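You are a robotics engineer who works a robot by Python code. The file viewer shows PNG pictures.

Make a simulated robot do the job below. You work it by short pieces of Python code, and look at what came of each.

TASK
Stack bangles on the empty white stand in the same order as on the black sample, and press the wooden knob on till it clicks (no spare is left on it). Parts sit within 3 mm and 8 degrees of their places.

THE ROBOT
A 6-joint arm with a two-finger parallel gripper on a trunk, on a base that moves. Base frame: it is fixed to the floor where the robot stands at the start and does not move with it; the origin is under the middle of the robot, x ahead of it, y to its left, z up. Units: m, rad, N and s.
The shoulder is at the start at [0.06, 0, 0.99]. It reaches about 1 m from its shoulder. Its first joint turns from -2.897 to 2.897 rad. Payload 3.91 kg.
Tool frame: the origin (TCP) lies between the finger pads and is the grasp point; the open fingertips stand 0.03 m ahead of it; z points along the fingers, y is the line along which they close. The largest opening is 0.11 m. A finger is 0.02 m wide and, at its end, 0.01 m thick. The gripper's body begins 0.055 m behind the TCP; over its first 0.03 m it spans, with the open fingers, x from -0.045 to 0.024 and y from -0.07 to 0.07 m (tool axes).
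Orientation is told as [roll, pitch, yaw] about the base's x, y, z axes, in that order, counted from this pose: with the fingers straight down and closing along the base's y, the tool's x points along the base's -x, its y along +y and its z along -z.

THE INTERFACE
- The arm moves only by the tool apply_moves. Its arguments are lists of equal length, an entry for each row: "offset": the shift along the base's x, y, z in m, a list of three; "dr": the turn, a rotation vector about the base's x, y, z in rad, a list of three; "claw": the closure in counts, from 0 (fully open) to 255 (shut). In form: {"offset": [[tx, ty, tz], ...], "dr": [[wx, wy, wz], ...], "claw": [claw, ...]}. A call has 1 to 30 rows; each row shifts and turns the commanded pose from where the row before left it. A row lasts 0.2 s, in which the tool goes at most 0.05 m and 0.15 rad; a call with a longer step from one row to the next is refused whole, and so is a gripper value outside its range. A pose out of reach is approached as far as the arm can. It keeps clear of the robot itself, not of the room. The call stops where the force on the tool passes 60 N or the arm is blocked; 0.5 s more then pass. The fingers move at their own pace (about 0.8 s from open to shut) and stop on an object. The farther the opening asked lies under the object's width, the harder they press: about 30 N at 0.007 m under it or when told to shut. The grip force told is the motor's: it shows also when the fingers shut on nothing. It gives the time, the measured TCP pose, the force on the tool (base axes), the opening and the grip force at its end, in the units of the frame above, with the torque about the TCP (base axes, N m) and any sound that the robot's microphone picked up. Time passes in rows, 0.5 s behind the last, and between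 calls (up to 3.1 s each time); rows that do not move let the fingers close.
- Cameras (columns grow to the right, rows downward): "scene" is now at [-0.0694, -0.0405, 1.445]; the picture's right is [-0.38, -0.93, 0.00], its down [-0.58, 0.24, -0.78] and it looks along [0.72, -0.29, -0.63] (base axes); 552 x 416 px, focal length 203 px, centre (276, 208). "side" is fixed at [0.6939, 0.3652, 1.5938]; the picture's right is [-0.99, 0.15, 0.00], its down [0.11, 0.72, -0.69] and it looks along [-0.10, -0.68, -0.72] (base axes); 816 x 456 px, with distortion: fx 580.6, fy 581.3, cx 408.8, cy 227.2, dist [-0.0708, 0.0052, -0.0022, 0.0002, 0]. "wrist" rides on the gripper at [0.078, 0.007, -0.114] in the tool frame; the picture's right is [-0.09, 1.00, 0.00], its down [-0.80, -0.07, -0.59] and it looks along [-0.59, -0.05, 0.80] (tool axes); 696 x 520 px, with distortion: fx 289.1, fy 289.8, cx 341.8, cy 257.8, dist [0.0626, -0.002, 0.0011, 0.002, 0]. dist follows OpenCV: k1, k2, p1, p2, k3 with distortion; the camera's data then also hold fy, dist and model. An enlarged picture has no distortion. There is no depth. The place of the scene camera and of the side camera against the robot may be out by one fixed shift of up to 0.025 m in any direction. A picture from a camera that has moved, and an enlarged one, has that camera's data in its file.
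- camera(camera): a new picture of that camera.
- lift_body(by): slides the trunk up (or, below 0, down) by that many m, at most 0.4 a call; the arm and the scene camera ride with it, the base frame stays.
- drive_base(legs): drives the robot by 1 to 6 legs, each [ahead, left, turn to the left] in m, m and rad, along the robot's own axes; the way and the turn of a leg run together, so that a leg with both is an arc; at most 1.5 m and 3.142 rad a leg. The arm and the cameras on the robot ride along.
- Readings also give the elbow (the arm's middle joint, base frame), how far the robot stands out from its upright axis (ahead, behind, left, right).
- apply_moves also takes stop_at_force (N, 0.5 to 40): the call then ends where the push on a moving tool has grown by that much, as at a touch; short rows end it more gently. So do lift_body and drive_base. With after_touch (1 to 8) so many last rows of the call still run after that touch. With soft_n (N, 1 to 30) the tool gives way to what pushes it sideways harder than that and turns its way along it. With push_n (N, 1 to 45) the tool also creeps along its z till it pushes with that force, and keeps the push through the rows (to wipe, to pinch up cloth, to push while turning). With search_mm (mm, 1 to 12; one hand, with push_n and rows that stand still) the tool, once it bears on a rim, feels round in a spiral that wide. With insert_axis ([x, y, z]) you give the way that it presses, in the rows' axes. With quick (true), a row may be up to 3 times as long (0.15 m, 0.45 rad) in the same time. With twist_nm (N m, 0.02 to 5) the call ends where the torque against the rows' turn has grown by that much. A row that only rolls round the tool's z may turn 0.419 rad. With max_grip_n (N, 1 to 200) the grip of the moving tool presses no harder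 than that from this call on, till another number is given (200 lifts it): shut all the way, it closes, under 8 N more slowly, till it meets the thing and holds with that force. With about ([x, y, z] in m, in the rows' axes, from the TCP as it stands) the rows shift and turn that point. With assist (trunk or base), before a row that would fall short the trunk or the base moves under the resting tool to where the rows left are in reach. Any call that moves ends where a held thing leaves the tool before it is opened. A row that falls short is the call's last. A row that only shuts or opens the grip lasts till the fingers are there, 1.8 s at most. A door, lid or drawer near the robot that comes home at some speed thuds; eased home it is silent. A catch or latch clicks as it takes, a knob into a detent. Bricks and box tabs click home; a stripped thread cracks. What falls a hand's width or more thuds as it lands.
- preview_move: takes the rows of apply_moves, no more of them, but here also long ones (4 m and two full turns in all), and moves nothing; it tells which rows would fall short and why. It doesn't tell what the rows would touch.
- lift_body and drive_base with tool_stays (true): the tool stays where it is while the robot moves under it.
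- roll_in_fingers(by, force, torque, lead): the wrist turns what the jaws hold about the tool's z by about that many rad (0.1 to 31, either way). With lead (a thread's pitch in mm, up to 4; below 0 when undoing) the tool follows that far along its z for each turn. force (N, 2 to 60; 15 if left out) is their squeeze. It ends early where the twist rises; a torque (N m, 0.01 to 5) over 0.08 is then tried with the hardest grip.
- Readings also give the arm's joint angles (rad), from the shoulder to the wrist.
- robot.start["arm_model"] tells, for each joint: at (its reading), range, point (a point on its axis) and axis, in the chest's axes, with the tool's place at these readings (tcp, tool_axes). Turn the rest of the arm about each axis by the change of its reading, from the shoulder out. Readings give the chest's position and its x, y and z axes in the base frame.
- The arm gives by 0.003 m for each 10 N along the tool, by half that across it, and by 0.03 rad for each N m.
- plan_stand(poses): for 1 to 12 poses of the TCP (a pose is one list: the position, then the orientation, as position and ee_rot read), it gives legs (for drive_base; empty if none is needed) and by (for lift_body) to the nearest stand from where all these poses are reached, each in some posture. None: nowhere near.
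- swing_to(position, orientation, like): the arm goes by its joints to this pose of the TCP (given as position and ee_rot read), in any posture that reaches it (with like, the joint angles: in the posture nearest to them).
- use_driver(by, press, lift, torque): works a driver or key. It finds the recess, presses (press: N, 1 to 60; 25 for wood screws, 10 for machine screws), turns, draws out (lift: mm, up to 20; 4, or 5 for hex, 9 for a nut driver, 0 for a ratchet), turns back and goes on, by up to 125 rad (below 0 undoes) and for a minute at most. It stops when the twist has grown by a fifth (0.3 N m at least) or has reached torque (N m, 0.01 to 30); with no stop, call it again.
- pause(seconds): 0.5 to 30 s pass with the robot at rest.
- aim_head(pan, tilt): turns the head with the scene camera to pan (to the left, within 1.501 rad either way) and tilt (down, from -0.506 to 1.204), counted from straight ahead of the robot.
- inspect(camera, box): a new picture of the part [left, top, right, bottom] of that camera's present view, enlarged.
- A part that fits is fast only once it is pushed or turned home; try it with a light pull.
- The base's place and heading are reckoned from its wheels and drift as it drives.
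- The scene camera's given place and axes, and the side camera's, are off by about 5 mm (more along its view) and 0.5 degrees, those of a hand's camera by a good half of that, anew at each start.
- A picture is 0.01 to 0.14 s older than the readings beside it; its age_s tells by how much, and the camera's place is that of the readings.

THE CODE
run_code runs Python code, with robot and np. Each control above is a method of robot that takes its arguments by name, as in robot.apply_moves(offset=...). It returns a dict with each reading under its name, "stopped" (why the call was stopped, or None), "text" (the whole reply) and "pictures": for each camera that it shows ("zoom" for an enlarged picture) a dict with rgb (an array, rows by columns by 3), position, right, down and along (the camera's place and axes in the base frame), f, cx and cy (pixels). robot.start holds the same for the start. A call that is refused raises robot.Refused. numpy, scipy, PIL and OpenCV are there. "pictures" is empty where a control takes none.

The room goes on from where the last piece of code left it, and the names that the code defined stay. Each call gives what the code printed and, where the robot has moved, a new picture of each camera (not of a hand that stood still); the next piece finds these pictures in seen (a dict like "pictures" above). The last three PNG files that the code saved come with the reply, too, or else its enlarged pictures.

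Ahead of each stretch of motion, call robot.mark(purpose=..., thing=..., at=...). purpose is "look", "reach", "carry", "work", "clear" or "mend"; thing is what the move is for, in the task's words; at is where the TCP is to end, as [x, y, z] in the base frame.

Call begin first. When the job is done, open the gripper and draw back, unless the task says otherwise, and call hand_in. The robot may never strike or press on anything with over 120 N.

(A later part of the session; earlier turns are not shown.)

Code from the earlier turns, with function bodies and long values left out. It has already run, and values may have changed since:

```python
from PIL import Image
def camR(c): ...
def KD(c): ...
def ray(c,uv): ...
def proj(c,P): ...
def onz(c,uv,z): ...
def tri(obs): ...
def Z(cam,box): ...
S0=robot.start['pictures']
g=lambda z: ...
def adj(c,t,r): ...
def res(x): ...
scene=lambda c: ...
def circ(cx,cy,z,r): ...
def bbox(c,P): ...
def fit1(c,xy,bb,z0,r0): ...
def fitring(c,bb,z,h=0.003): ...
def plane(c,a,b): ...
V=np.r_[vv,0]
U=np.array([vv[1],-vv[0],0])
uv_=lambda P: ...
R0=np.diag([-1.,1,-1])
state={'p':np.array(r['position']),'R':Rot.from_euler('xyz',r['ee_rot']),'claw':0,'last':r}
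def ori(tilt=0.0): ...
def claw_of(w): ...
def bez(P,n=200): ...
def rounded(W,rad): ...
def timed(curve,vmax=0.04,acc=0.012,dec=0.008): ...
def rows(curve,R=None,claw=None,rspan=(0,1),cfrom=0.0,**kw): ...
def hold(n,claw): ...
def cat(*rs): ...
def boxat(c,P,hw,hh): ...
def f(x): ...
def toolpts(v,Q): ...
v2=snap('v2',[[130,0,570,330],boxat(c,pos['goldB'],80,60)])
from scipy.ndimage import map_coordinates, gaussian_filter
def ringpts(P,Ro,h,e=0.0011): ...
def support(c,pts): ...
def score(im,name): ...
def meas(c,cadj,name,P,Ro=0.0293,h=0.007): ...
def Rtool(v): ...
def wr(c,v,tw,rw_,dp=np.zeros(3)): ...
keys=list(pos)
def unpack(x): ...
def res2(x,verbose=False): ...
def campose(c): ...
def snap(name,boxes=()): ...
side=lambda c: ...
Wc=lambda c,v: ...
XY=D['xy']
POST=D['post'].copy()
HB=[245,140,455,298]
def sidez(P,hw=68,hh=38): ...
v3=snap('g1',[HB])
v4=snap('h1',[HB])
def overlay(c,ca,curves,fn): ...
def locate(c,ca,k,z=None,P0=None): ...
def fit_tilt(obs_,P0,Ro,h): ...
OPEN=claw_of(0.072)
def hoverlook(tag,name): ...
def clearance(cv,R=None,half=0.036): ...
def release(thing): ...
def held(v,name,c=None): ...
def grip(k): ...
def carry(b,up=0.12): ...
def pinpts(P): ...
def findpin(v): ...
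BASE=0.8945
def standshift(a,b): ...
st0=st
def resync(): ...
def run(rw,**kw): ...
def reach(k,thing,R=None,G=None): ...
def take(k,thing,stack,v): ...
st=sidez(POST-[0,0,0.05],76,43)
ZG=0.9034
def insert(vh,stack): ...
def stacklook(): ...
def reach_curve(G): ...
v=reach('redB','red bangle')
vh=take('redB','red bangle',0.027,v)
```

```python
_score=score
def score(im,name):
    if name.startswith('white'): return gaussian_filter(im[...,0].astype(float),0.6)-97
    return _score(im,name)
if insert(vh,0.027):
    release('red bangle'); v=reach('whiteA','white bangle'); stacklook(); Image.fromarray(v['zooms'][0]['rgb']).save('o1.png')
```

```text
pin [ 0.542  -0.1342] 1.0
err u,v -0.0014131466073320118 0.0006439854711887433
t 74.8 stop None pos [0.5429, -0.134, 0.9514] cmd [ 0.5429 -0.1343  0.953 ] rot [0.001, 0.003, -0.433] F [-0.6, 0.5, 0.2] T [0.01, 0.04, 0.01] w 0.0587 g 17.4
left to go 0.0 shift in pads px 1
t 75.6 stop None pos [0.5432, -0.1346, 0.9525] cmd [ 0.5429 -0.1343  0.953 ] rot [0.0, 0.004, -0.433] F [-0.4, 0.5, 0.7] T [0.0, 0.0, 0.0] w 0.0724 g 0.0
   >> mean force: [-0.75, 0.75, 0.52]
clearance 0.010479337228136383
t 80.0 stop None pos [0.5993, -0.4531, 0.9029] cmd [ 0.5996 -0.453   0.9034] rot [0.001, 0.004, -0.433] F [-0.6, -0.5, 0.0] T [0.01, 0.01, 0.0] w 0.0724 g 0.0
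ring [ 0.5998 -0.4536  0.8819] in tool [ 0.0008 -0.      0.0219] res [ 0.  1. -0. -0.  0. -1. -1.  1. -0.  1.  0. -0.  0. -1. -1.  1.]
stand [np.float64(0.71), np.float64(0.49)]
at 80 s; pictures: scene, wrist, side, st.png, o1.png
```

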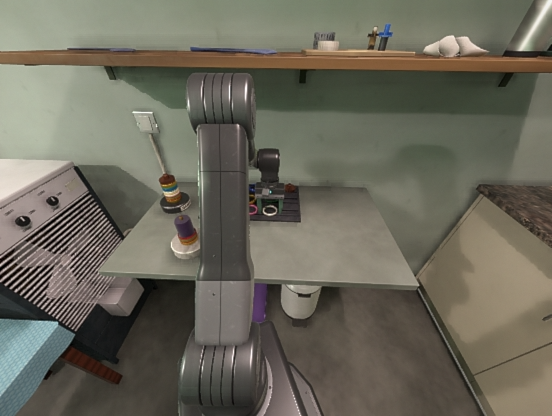

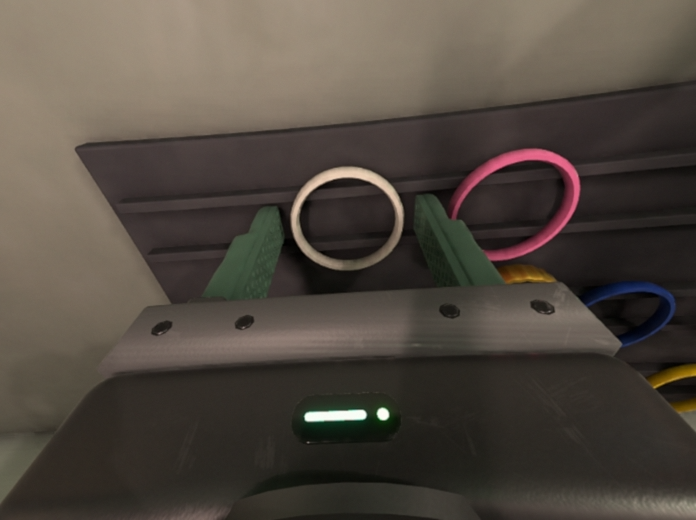

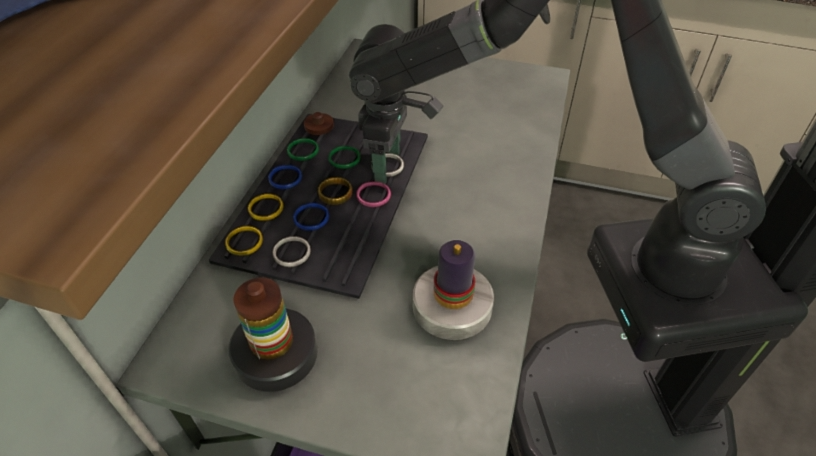

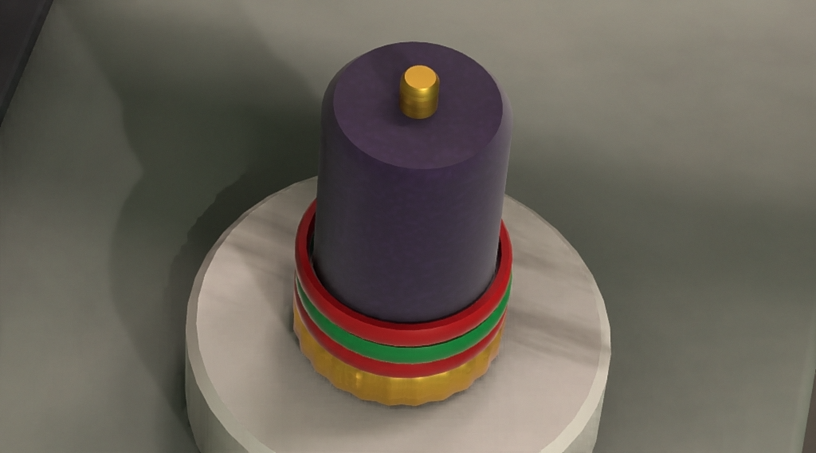

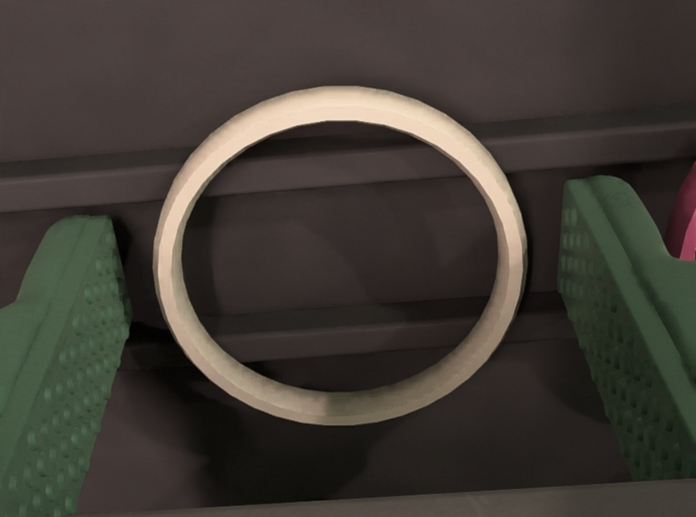

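```python
POST[:2]=[0.5423,-0.1338]
vh=take('whiteA','white bangle',0.034,v)
ok=insert(vh,0.034)
if ok: release('white bangle')
stacklook()
for vv_,uv in ((v2,[(20,333),(680,311)]),(v3,[(20,376),(680,345)]),(v4,[(20,339),(680,318)])):
    print('wall line',uv_(onz(Wc(vv_['full'],vv_),uv,0.863))[:,:2])
print(uv_(onz(side(S0['side']),[(118,385),(356,39)],0.863)),uv_(np.r_[XY['yel2'],0]))
```

```text
t 81.7 stop None pos [0.601, -0.452, 0.9036] cmd [ 0.5996 -0.453   0.9034] rot [0.003, 0.003, -0.433] F [-0.6, 0.2, -0.3] T [0.01, -0.05, 0.0] w 0.0586 g 18.0
   >> mean force: [0.0, -0.08, 0.07]
ring [ 0.5993 -0.4536  0.8808] in tool [-0.0001 -0.0001  0.0227] res [ 3.  0. -1. -0.  0. -1. -0.  2.  0.  0. -0. -0.  0. -1. -1.  0.]
t 86.0 stop None pos [0.5419, -0.1319, 1.0234] cmd [ 0.5423 -0.1338  1.024 ] rot [0.001, 0.003, -0.433] F [-0.4, 0.1, 0.1] T [-0.04, -0.01, 0.01] w 0.0586 g 18.7
[ 0.5407 -0.1328  1.0221] [ 0.006   0.003  -0.4327]
no ring outline
pin [ 0.541 -0.134] 0.7
err u,v -0.001115819813701535 0.0010492685316042215
t 89.1 stop None pos [0.5425, -0.1341, 0.9577] cmd [ 0.5427 -0.1348  0.96  ] rot [0.003, 0.003, -0.433] F [1.2, 0.6, -0.3] T [0.03, -0.01, -0.03] w 0.0586 g 18.3
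left to go 0.0 shift in pads px 0
t 89.9 stop None pos [0.5425, -0.1344, 0.9576] cmd [ 0.5427 -0.1348  0.96  ] rot [0.001, 0.003, -0.433] F [0.9, 0.1, 0.7] T [0.0, -0.02, 0.01] w 0.0727 g 0.1
   >> mean force: [0.53, 0.33, 0.32]
stand [np.float64(0.52), np.float64(0.46)]
wall line [[ 0.9678 -0.4321]
 [ 0.9817  0.2259]]
wall line [[ 0.9684 -0.3845]
 [ 0.9631  0.176 ]]
wall line [[ 0.9736 -0.4989]
 [ 0.9956  0.3607]]
[[ 0.9608  0.3647  0.863 ]
 [ 0.9631 -0.6256  0.863 ]] [[0.9031 0.0029 0.    ]]
at 90 s; pictures: scene, wrist, side, o1.png, o2.png, st.png
```

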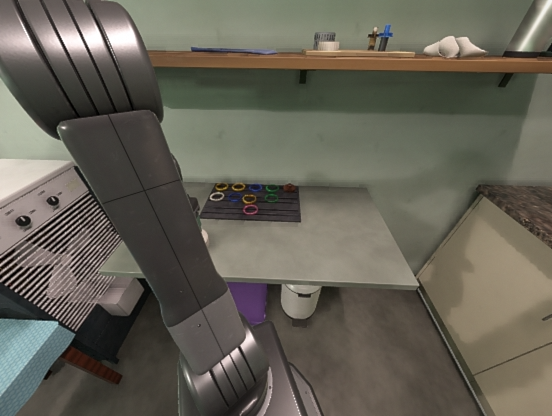

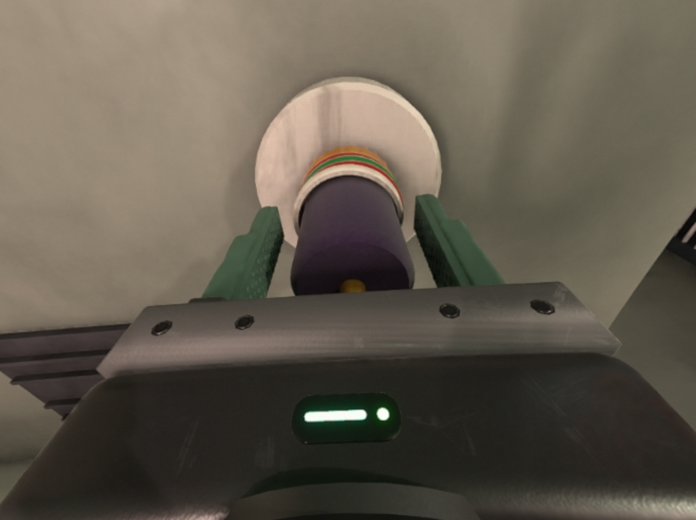

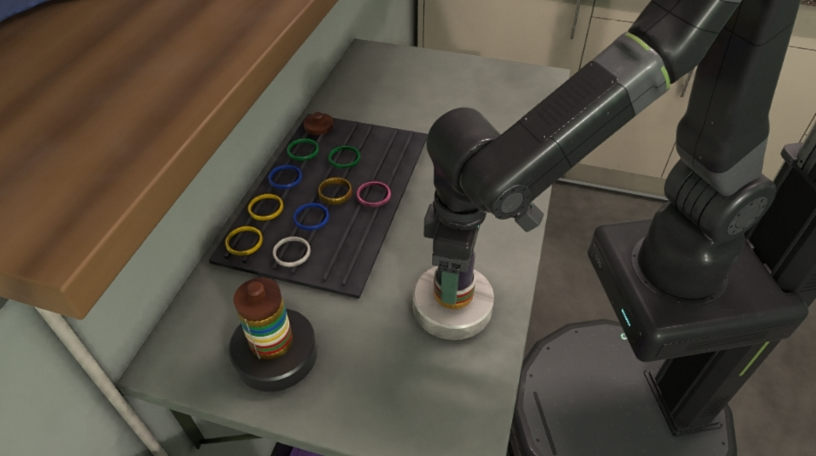

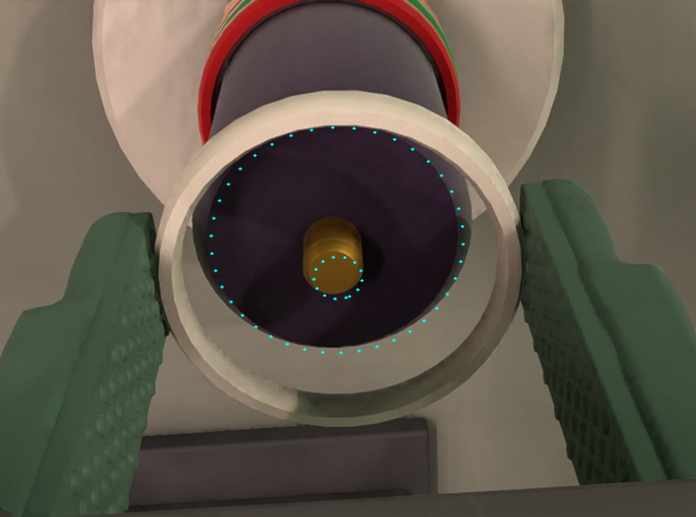

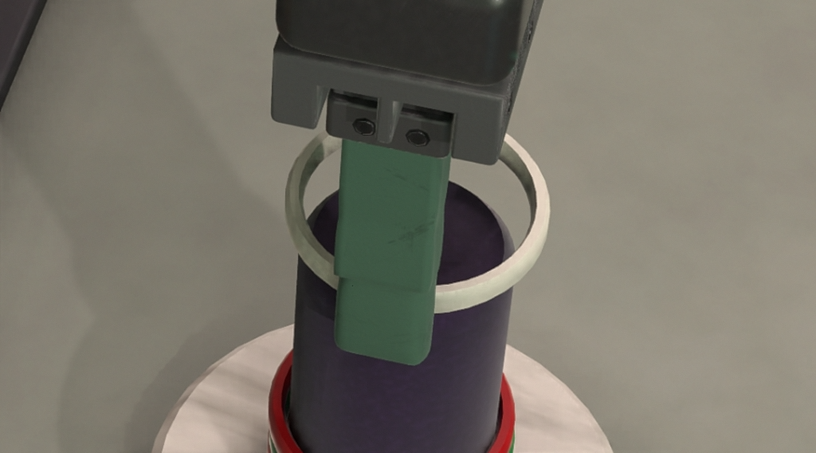

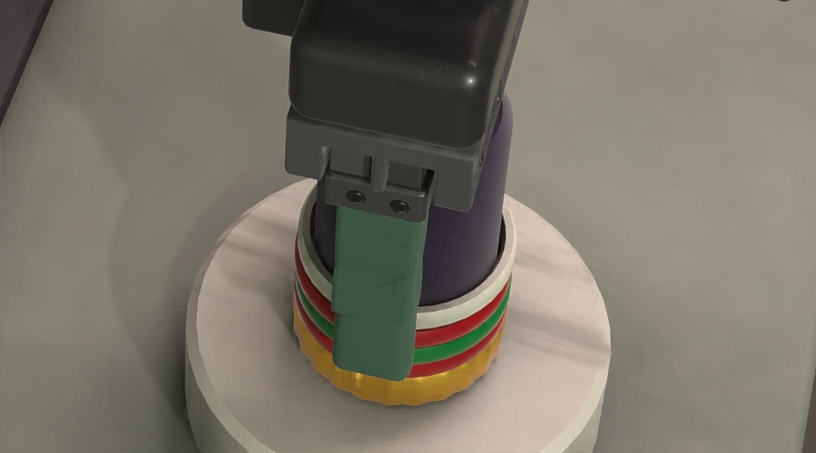

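```python
TILT=0.105
print((ori(TILT).as_matrix()@R0)[:,2]@U)
v=reach('yel2','yellow bangle',R=ori(TILT),G=np.r_[XY['yel2'],0.9038]-0.0225*np.sin(TILT)*U); print(state['last']['elbow'])
stacklook(); Image.fromarray(v['zooms'][0]['rgb']).save('o1.png')
```

```text
0.10480716882888248
clearance 0.010234310517402812
t 94.6 stop None pos [0.8193, -0.3733, 0.9028] cmd [ 0.8198 -0.3734  0.9038] rot [0.002, -0.104, -0.431] F [0.5, -0.2, 0.2] T [-0.01, -0.03, 0.01] w 0.0727 g 0.1
ring [ 0.8222 -0.3747  0.8819] in tool [-0.0019 -0.0003  0.0213] res [ 1.  0.  0.  0.  0. -1. -1.  0.  0.  1.  1. -0. -0. -1. -0.  0.]
[0.473, -0.2474, 1.2378]
stand [np.float64(0.38), np.float64(0.49)]
at 95 s; pictures: scene, wrist, side, st.png, o1.png
```

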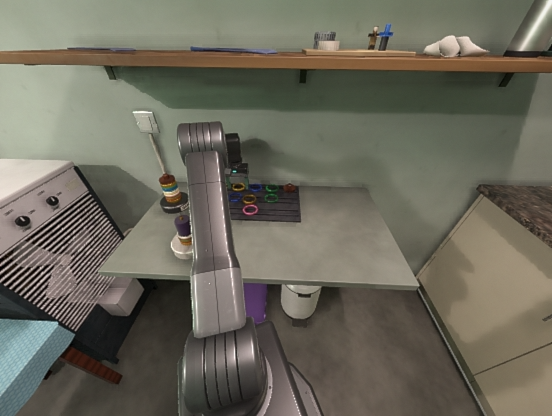

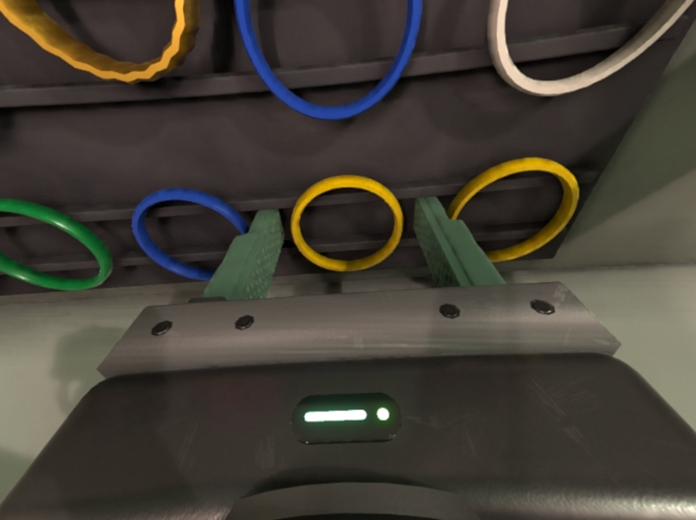

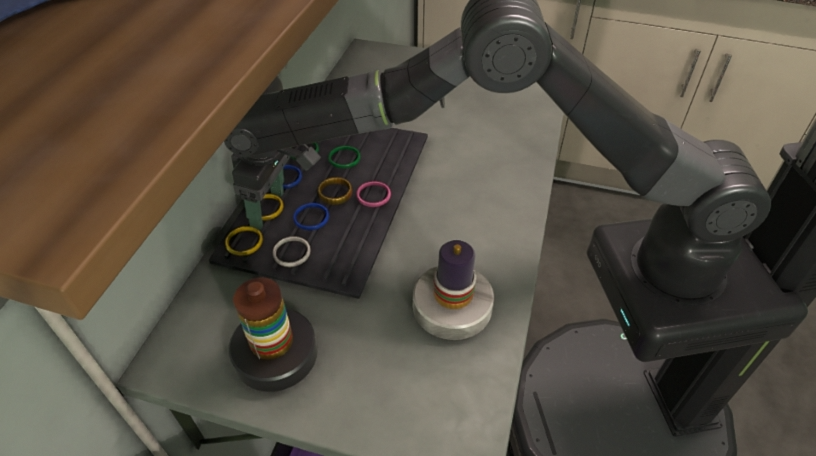

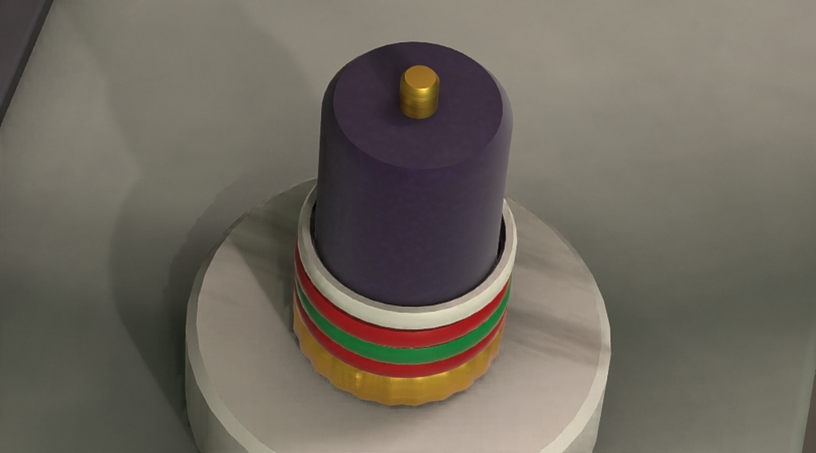

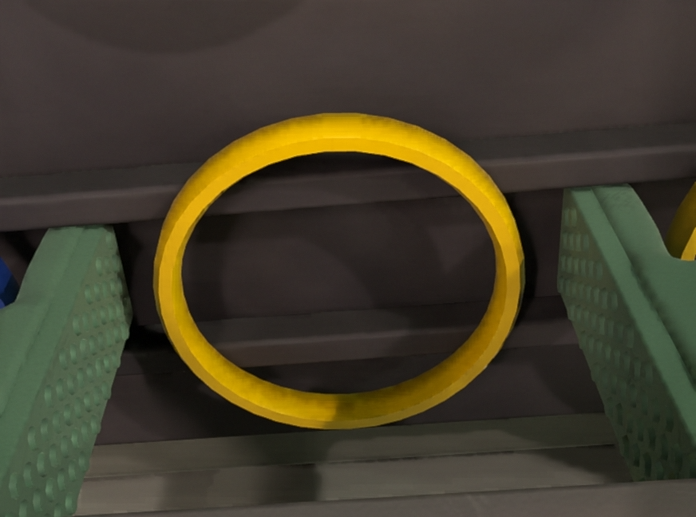

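```python
vh=take('yel2','yellow bangle',0.042,v)
assert vh['ring'] is None or np.abs(vh['rel']-vh['rel0']).max()<0.002
if insert(vh,0.042):
    release('yellow bangle'); v=reach('whiteB','white bangle'); stacklook(); Image.fromarray(v['zooms'][0]['rgb']).save('o3.png')
```

```text
t 96.1 stop None pos [0.8186, -0.3722, 0.9021] cmd [ 0.8198 -0.3734  0.9038] rot [0.002, -0.104, -0.431] F [0.2, 0.6, 0.4] T [-0.02, 0.05, -0.01] w 0.0587 g 17.3
   >> mean force: [0.07, 0.02, 0.82]
ring [ 0.8223 -0.376   0.88  ] in tool [-0.0019 -0.      0.0218] res [ 3.  0. -0.  0.  1. -1. -1.  1.  1. -0.  0. -0.  0. -1. -1.  0.]
t 100.7 stop None pos [0.5363, -0.1319, 1.022] cmd [ 0.5386 -0.1321  1.024 ] rot [0.002, -0.105, -0.431] F [0.1, 0.6, 0.9] T [-0.03, -0.02, -0.01] w 0.0587 g 17.8
[ 0.5364 -0.1324  1.0228] [ 0.0038 -0.1034 -0.4294]
ring [ 0.5401 -0.1341  1.0014] in tool [-0.0018 -0.0001  0.0217] res [ 6.  4.  1. -1. -0. -1. -1.  2.  3. -0. -0. -0.  0. -1. -1. -0.]
pin [ 0.5419 -0.1337] 1.5
err u,v -0.0017831870318580985 -0.001200446017956671
t 103.7 stop None pos [0.5385, -0.1316, 0.9665] cmd [ 0.5401 -0.1319  0.968 ] rot [0.002, -0.104, -0.431] F [-1.5, 0.8, 0.7] T [0.01, 0.04, -0.02] w 0.0587 g 18.3
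left to go 0.0 shift in pads px 5
t 104.6 stop None pos [0.5387, -0.1316, 0.9665] cmd [ 0.5401 -0.1319  0.968 ] rot [0.001, -0.104, -0.431] F [-0.5, -1.0, 0.0] T [0.03, -0.02, 0.0] w 0.0726 g 0.2
   >> mean force: [-0.6, 0.23, 0.06]
clearance 0.010292063180836718
t 107.9 stop None pos [0.78, -0.263, 0.903] cmd [ 0.7786 -0.2644  0.9034] rot [-0.002, -0.004, -0.428] F [-0.1, 0.9, -0.6] T [0.01, -0.03, -0.07] w 0.0726 g 0.0
ring [ 0.7777 -0.2646  0.8808] in tool [ 0.0003 -0.0016  0.0221] res [-0.  1. -0.  0. -0. -1. -0.  1. -1.  1.  0. -0.  0. -0. -0.  1.]
stand [np.float64(0.71), np.float64(0.38)]
at 108 s; pictures: scene, wrist, side, o2.png, st.png, o3.png
```

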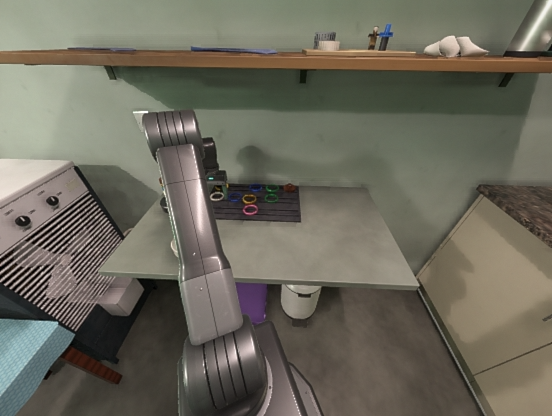

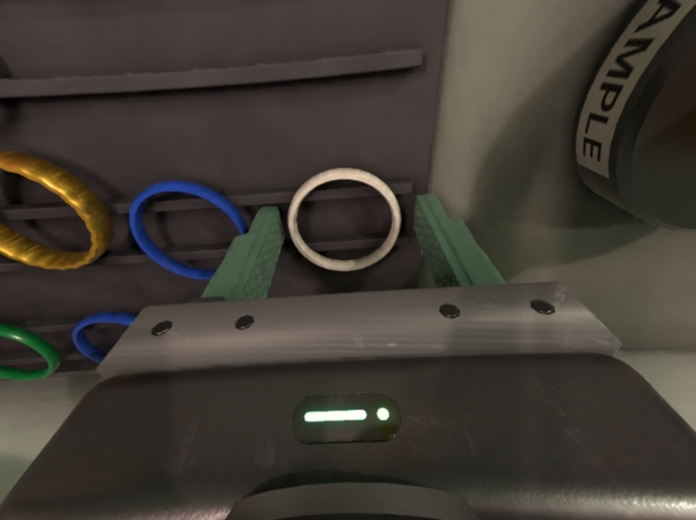

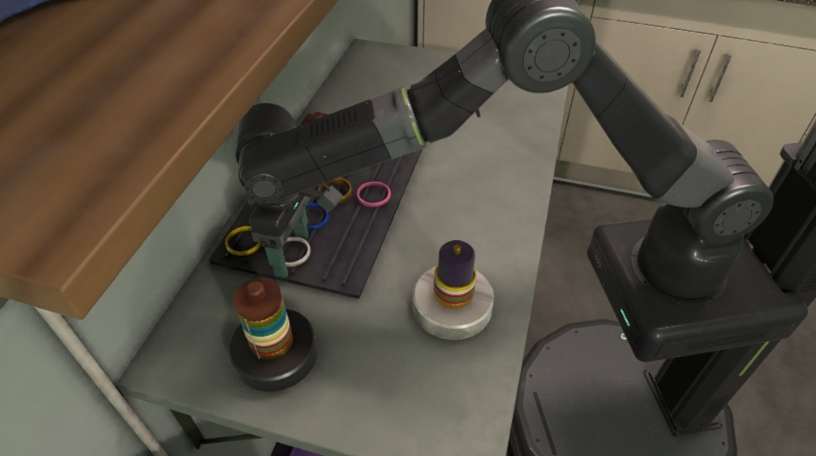

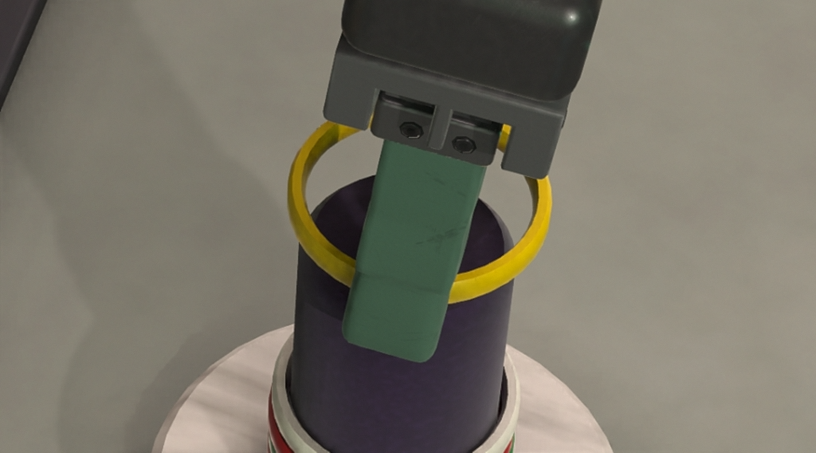

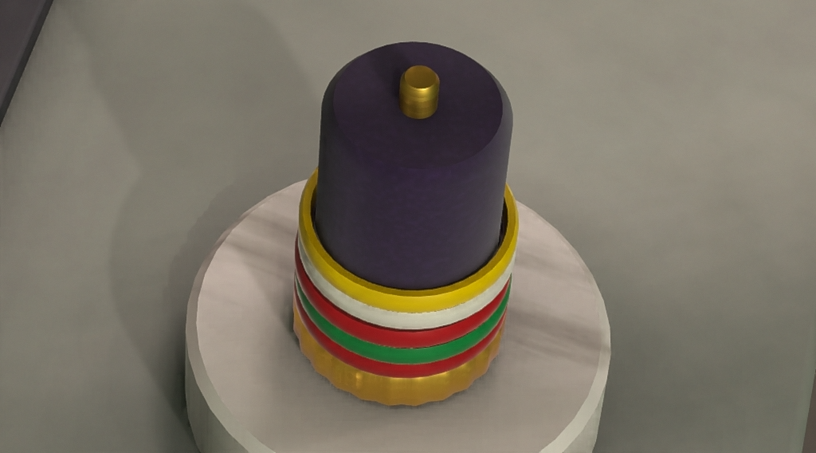

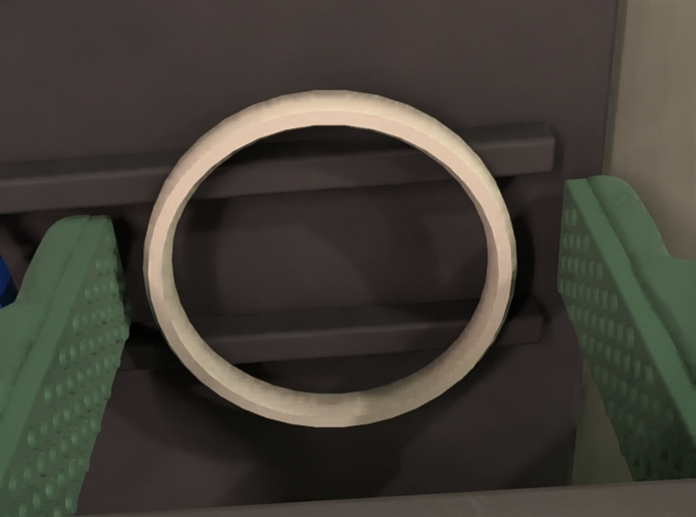

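```python
vh=take('whiteB','white bangle',0.048,v)
if insert(vh,0.048):
    release('white bangle'); v=reach('greenB','green bangle'); stacklook(); Image.fromarray(v['zooms'][0]['rgb']).save('o3.png')
```

```text
t 109.5 stop None pos [0.7796, -0.2633, 0.9032] cmd [ 0.7786 -0.2644  0.9034] rot [0.002, 0.0, -0.429] F [-0.4, -1.1, 1.3] T [0.0, -0.02, -0.03] w 0.0588 g 17.8
   >> mean force: [-0.13, -0.2, 0.98]
ring [ 0.7802 -0.2645  0.8813] in tool [-0.0002 -0.      0.0222] res [ 4.  1. -1. -0.  0. -1. -1.  1.  1.  0. -0. -0.  0. -1. -1.  1.]
t 113.1 stop None pos [0.5423, -0.1328, 1.022] cmd [ 0.5421 -0.1338  1.024 ] rot [0.002, 0.0, -0.429] F [0.0, 0.5, 0.1] T [-0.02, 0.0, -0.02] w 0.0588 g 17.6
[ 0.5415 -0.1341  1.0224] [ 0.0017  0.0007 -0.4277]
no ring outline
pin [ 0.5426 -0.1354] 1.1
err u,v -0.0016388690703701097 0.0008103282570682839
t 115.7 stop None pos [0.5421, -0.1348, 0.9732] cmd [ 0.5429 -0.1348  0.974 ] rot [0.002, 0.002, -0.429] F [0.0, 1.5, 1.3] T [0.05, 0.02, -0.03] w 0.0588 g 18.1
left to go 0.0 shift in pads px 10
at 116 s; pictures: scene, wrist, side, o1.png, o2.png
```

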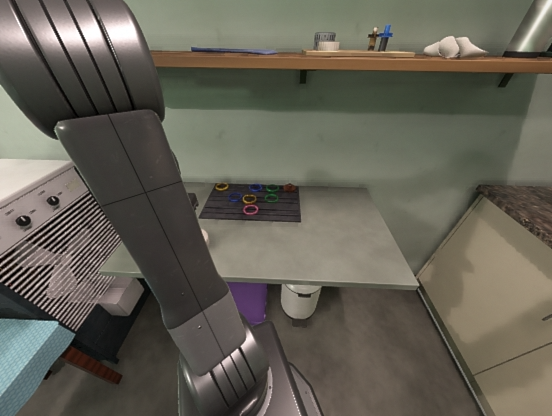

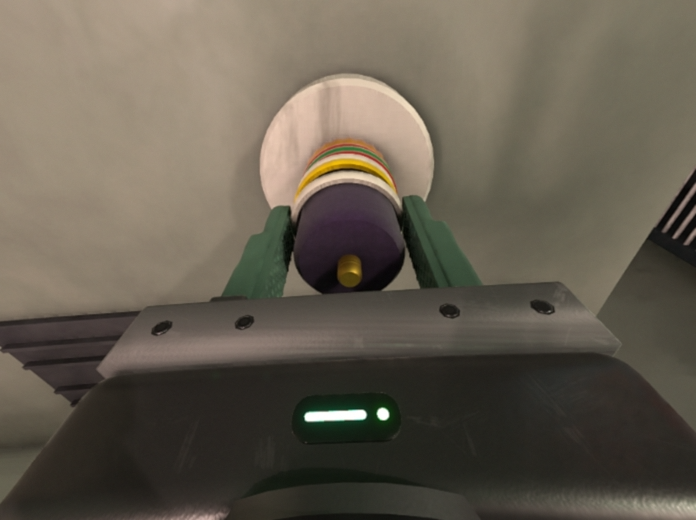

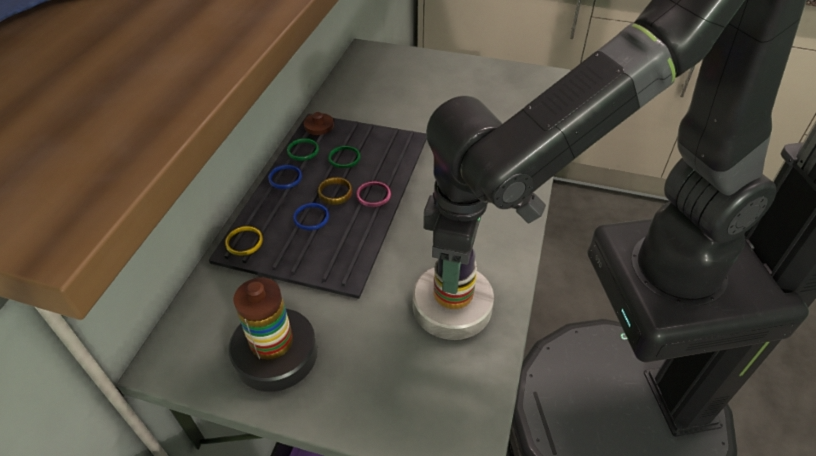

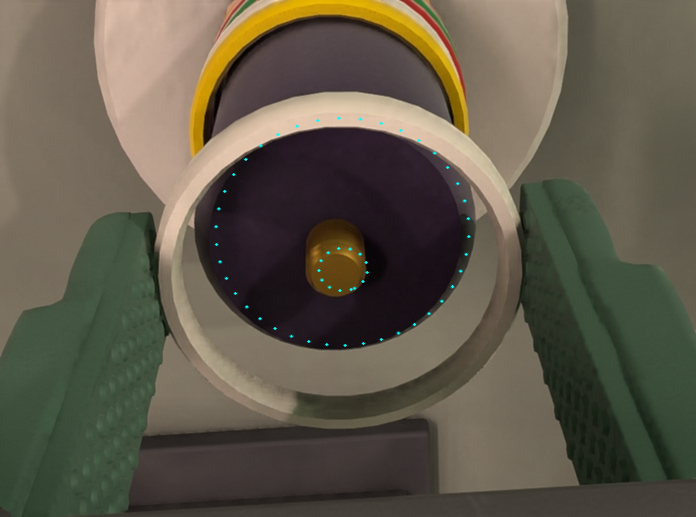

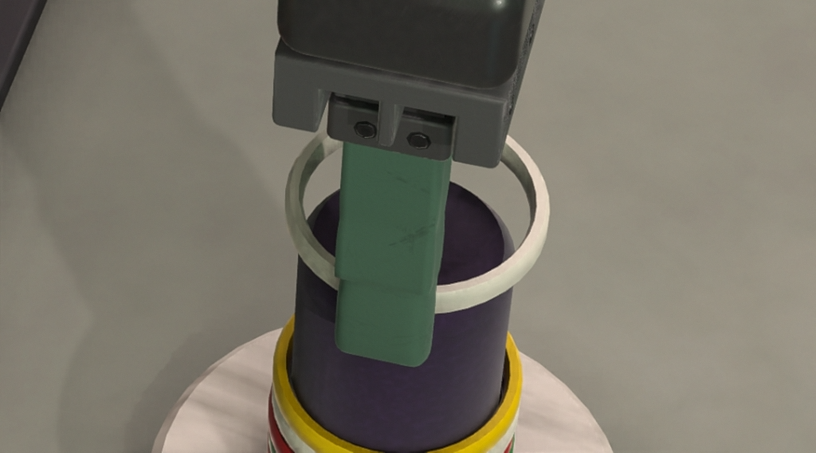

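```python
release('white bangle'); v=reach('greenB','green bangle'); stacklook(); Image.fromarray(v['zooms'][0]['rgb']).save('o3.png')
```

```text
t 116.5 stop None pos [0.543, -0.1349, 0.9728] cmd [ 0.5429 -0.1348  0.974 ] rot [0.002, 0.002, -0.431] F [0.1, 0.2, 0.6] T [0.02, 0.0, 0.01] w 0.0725 g 0.1
   >> mean force: [-0.78, 1.18, 0.32]
clearance 0.01035590814195387
t 121.2 stop None pos [0.6776, -0.488, 0.9001] cmd [ 0.677  -0.488   0.9034] rot [0.004, 0.002, -0.429] F [-0.1, -0.2, 0.7] T [-0.01, 0.0, -0.02] w 0.0725 g 0.1
ring [ 0.676  -0.4872  0.8815] in tool [ 0.001  -0.0004  0.0193] res [-1.  1.  0.  0.  0. -0. -1. -0. -1.  1.  1.  0.  0. -0. -1.  0.]
stand [np.float64(0.35), np.float64(0.32)]
at 121 s; pictures: scene, wrist, side, st.png, o3.png
```

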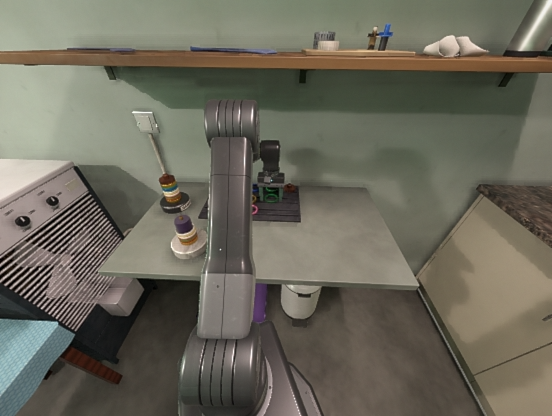

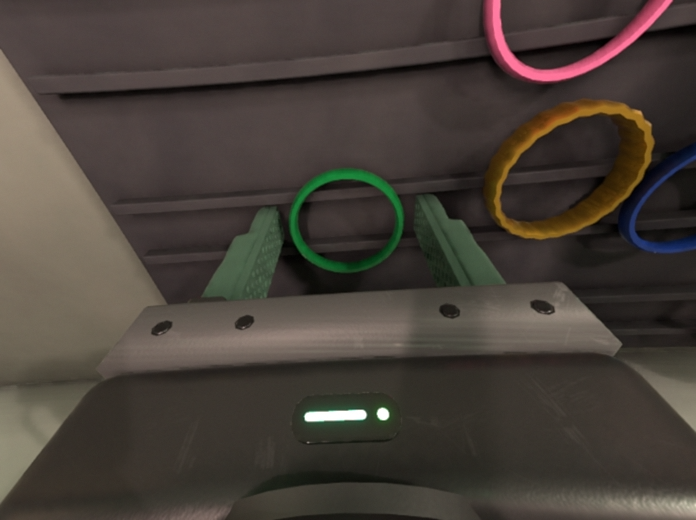

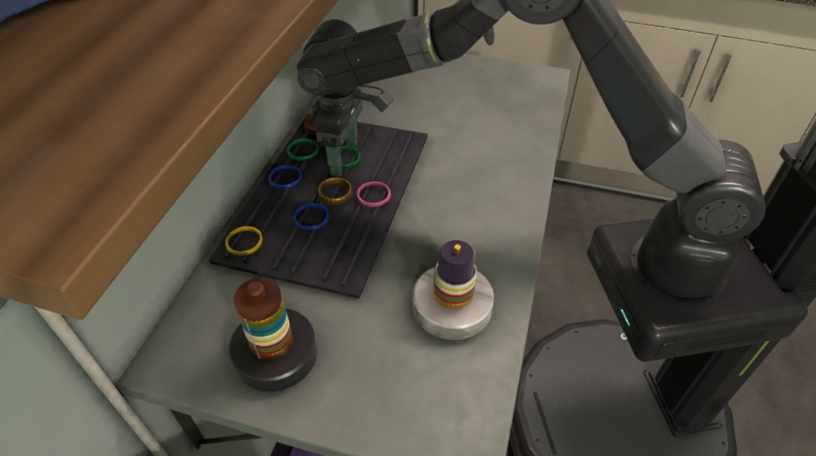

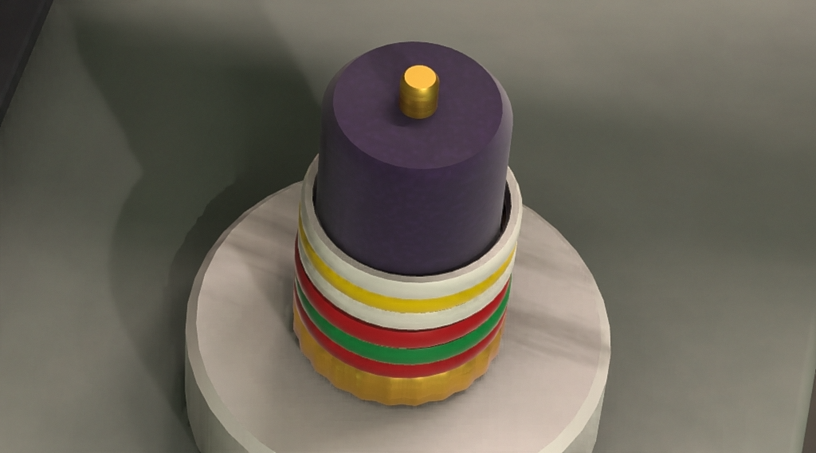

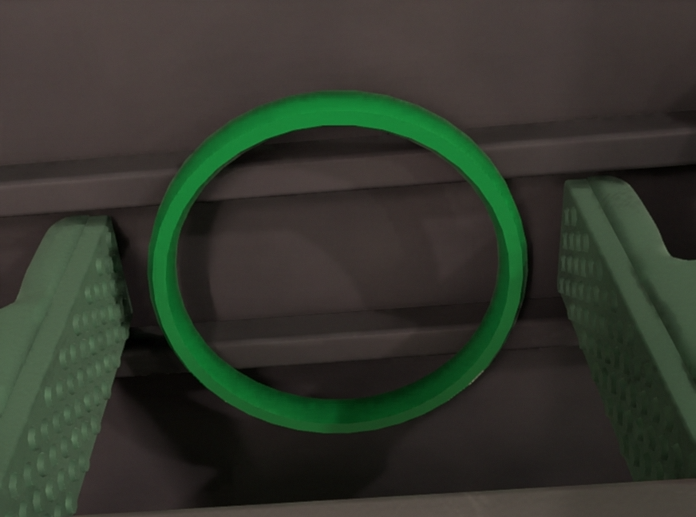

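```python
vgb=v; vgb['goldz']=Z('wrist',[470,90,680,248])
def insert(vh,stack):
    pn=findpin(vh); ring=vh['p']+vh['rel0']; err=ring[:2]-pn-0.0003*U[:2]; print('err u,v',err@U[:2],err@V[:2]); assert np.linalg.norm(err)<0.004
    z=max(0.947,BASE+stack+0.03+0.0015)
    a=state['p']; T=np.r_[a[:2]-err*0.75,z]; zc=max(a[2]-0.007,z+0.002)
    cv=np.r_[bez([a,np.r_[T[:2],a[2]-0.002],np.r_[T[:2],zc]]),T[None]]
    r=run(rows(cv,vmax=0.005,acc=0.005,dec=0.004),stop_at_force=6)
    vi=snap('in',[HB]); k=vh['name'][1:]
    col=lambda v:np.nonzero((score(v['zooms'][0]['rgb'],k)>0)[60:190,335:345].mean(1)>.5)[0]
    ca,cb=col(vh),col(vi); sh=abs(ca.max()-cb.max()) if len(ca) and len(cb) else 99
    left=state['p'][2]-z; print('left to go',left,'shift in pads px',sh)
    return left<0.006 and sh<14
def take(k,thing,stack,v):
    assert v['ring'] is not None and np.abs(v['intool'][:2]).max()<0.004 and v['intool'][2]<0.0245
    vg=grip(k); rel=(vg if vg['ring'] is not None else v)['rel']
    robot.mark(purpose='carry',thing=thing,at=[POST[0],POST[1],max(0.947,BASE+stack+0.0315)])
    a=state['p']; b=np.r_[POST[:2]-rel[:2],1.025]+[0.0006,-0.0007,0]; a2=a+[0,0,0.015]
    cv=np.r_[a[None],bez([a2,np.r_[a[:2],1.02],np.r_[a[:2]*.85+b[:2]*.15,1.065],np.r_[b[:2],1.072],b])]
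    d=np.linalg.norm(cv[:,:2]-POST[:2],axis=1); assert cv[(d<0.075)&(d>0.015),2].min()>1.036
    r=run(rows(cv,acc=0.006)); assert not r['stopped']
    vh=hoverlook('h'+k,k); vh['rel0']=rel
    assert vh['ring'] is None or np.abs(vh['rel']-rel).max()<0.0025
    return vh
vh=take('greenB','green bangle',0.055,v)
if insert(vh,0.055):
    release('green bangle'); v=reach('blueC','blue bangle',R=ori(TILT),G=np.r_[XY['blueC'],0.9045]-0.0225*np.sin(TILT)*U); stacklook(); Image.fromarray(v['zooms'][0]['rgb']).save('o3.png')
```

```text
t 122.6 stop None pos [0.6771, -0.4882, 0.9003] cmd [ 0.677  -0.488   0.9034] rot [0.004, 0.002, -0.429] F [-0.9, -0.8, 0.1] T [0.01, 0.03, -0.02] w 0.059 g 19.6
   >> mean force: [0.17, -0.05, 0.26]
ring [ 0.6766 -0.4901  0.8806] in tool [-0.0002 -0.0001  0.0195] res [  2.   0.  -0.  -0.   0.  -1.  -0. -17. -14.   1.   0.   0.   0.  -1.  -1.  -0.]
t 127.3 stop None pos [0.5433, -0.1344, 1.023] cmd [ 0.5427 -0.1345  1.025 ] rot [0.004, 0.0, -0.429] F [-0.3, 0.0, -0.1] T [-0.02, 0.01, 0.02] w 0.059 g 19.2
[ 0.5434 -0.1366  1.0227] [ 0.006   0.0007 -0.4309]
ring [ 0.544  -0.1368  1.0025] in tool [-0.0006 -0.0001  0.0202] res [ 2.  1.  1. -1.  0. -1. -0. -0. -1.  1.  1. -0.  1. -1. -1. -1.]
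pin [ 0.5428 -0.1348] 0.8
err u,v 0.001210998538226723 -0.0012785412855641064
t 129.6 stop None pos [0.5415, -0.1325, 0.9798] cmd [ 0.5423 -0.1332  0.981 ] rot [0.004, 0.0, -0.429] F [0.2, 0.8, 0.6] T [0.01, 0.02, -0.01] w 0.059 g 19.2
left to go 0.0 shift in pads px 0
t 130.4 stop None pos [0.5416, -0.1326, 0.9798] cmd [ 0.5423 -0.1332  0.981 ] rot [0.004, 0.0, -0.429] F [0.4, 0.1, -0.1] T [0.02, -0.02, 0.0] w 0.0716 g 0.0
   >> mean force: [-0.15, 0.39, 0.0]
clearance 0.010482726796591672
t 135.0 stop None pos [0.7848, -0.4482, 0.9021] cmd [ 0.7857 -0.4476  0.9045] rot [0.006, -0.104, -0.429] F [0.1, -0.6, -0.2] T [-0.02, 0.03, 0.02] w 0.0716 g 0.0
ring [ 0.7879 -0.4499  0.8803] in tool [-0.0002 -0.      0.0216] res [-0.  0.  0.  1.  1. -1. -1. -0.  0.  0.  1. -0.  0. -1. -0. -0.]
stand [np.float64(0.08), np.float64(0.34)]
at 135 s; pictures: scene, wrist, side, o2.png, st.png, o3.png
```

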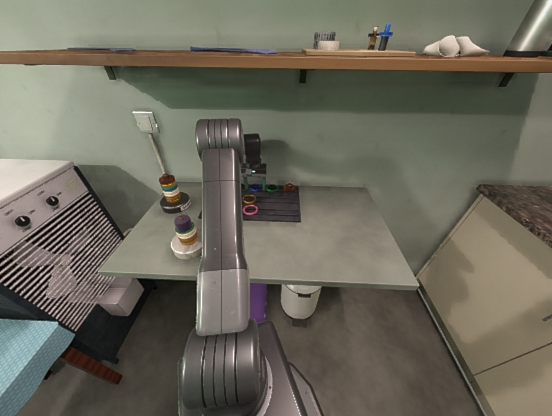

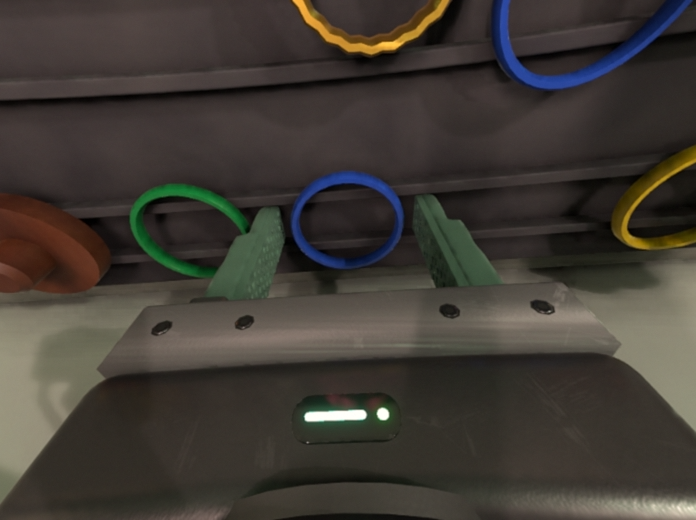

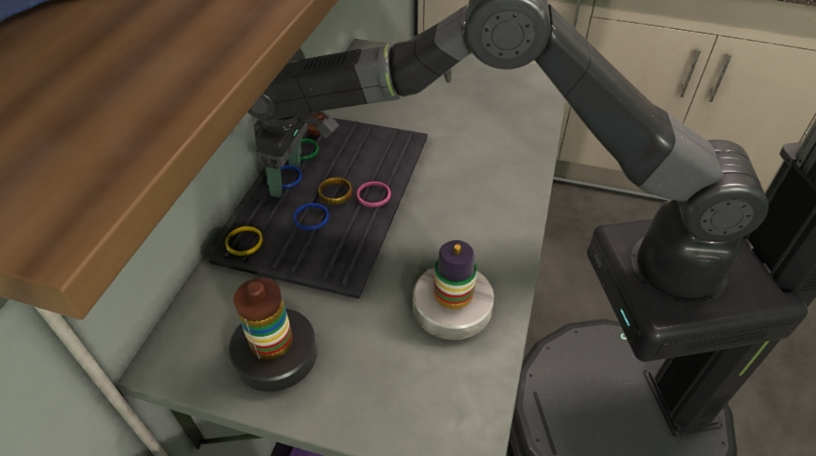

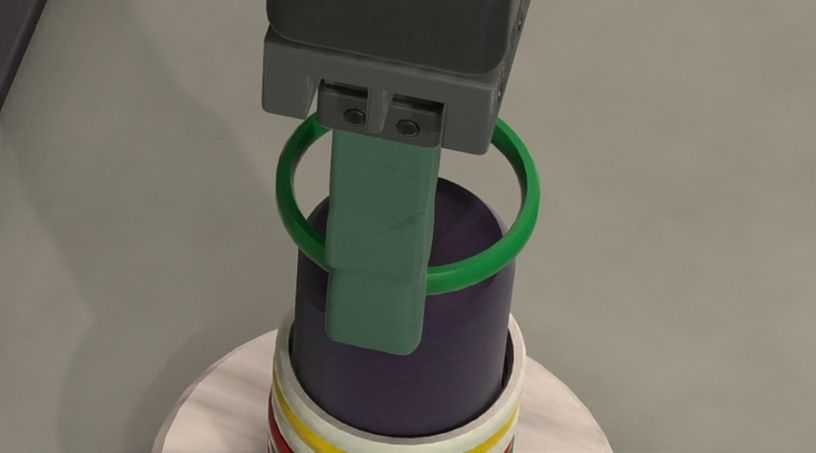

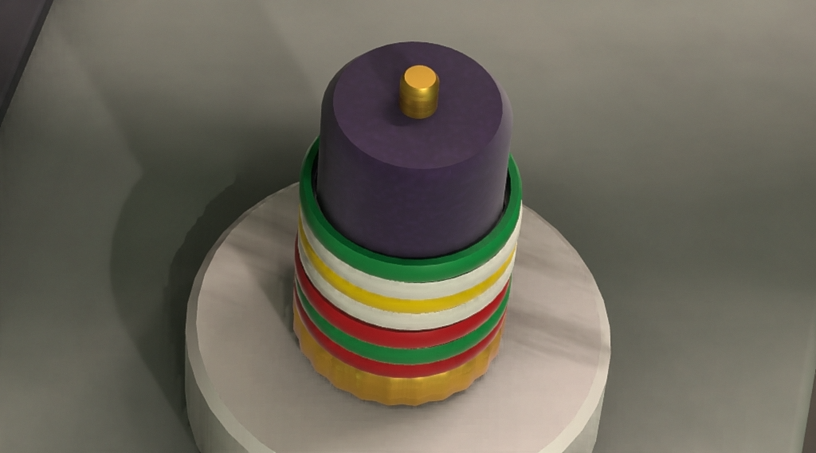

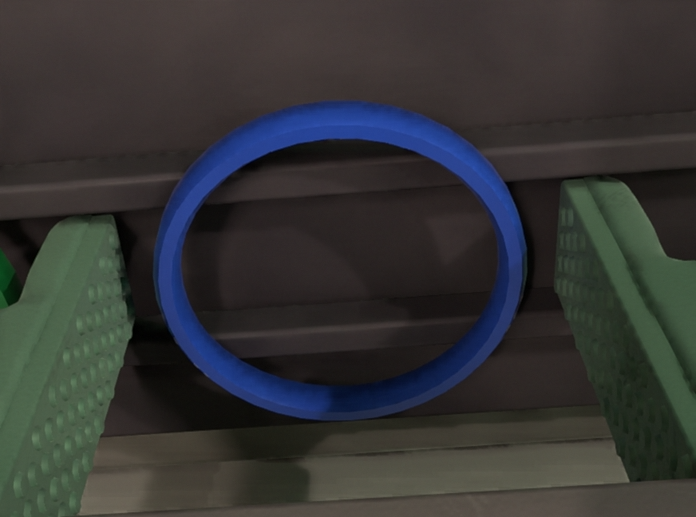

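```python
vh=take('blueC','blue bangle',0.063,v)
if insert(vh,0.063):
    release('blue bangle'); v=reach('greenC','green bangle',R=ori(TILT),G=np.r_[XY['greenC'],0.9045]-0.0225*np.sin(TILT)*U); stacklook(); Image.fromarray(v['zooms'][0]['rgb']).save('o3.png')
    vgc=v; vgc['knobz']=Z('wrist',[110,170,280,298]); Image.fromarray(vgc['knobz']['rgb']).save('o4.png')
```

```text
t 136.5 stop None pos [0.7863, -0.448, 0.9024] cmd [ 0.7857 -0.4476  0.9045] rot [0.005, -0.107, -0.428] F [-0.1, 0.8, 0.1] T [0.0, 0.02, 0.02] w 0.0587 g 17.6
   >> mean force: [0.22, 0.18, 0.03]
ring [ 0.7886 -0.45    0.8823] in tool [-0.0001 -0.      0.0211] res [ 4.  1. -0. -0.  0. -2. -1.  1.  0.  0.  1. -0. -0. -1. -0. -0.]
t 141.1 stop None pos [0.5415, -0.1343, 1.0234] cmd [ 0.5406 -0.1336  1.025 ] rot [0.003, -0.105, -0.429] F [0.5, -0.7, -0.5] T [0.01, -0.02, -0.01] w 0.0587 g 18.0
[ 0.5406 -0.134   1.0237] [ 0.0021 -0.1039 -0.4278]
ring [ 0.5432 -0.1352  1.0022] in tool [-0.0006 -0.0001  0.0217] res [ 4.  4.  2. -0. -0. -1. -1.  0. -0.  0.  1.  0.  0. -1. -2. -1.]
pin [ 0.5426 -0.1338] 1.4
err u,v 0.0004344052561638131 -0.0008406585995589711
t 143.3 stop None pos [0.5415, -0.1323, 0.9878] cmd [ 0.5406 -0.1329  0.989 ] rot [0.001, -0.103, -0.429] F [-0.7, -0.3, -0.3] T [0.0, 0.04, 0.0] w 0.0587 g 17.9
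left to go 0.0 shift in pads px 0
t 144.1 stop None pos [0.5415, -0.1322, 0.9879] cmd [ 0.5406 -0.1329  0.989 ] rot [0.001, -0.103, -0.429] F [-0.2, 1.0, -0.2] T [0.0, -0.03, 0.01] w 0.0728 g 0.0
   >> mean force: [-0.35, -0.01, 0.25]
clearance 0.01093375373550979
t 149.2 stop None pos [0.7523, -0.5215, 0.9031] cmd [ 0.7518 -0.5221  0.9045] rot [0.001, -0.103, -0.429] F [0.3, 0.1, -0.6] T [-0.04, 0.02, 0.02] w 0.0728 g 0.0
ring [ 0.7529 -0.5241  0.8816] in tool [ 0.0001 -0.0012  0.0223] res [-1.  1.  0.  1.  1. -1. -1. -0. -0.  1.  1.  0.  1. -1. -0. -0.]
stand [np.float64(0.22), np.float64(0.33)]
at 149 s; pictures: scene, wrist, side, st.png, o3.png, o4.png
```

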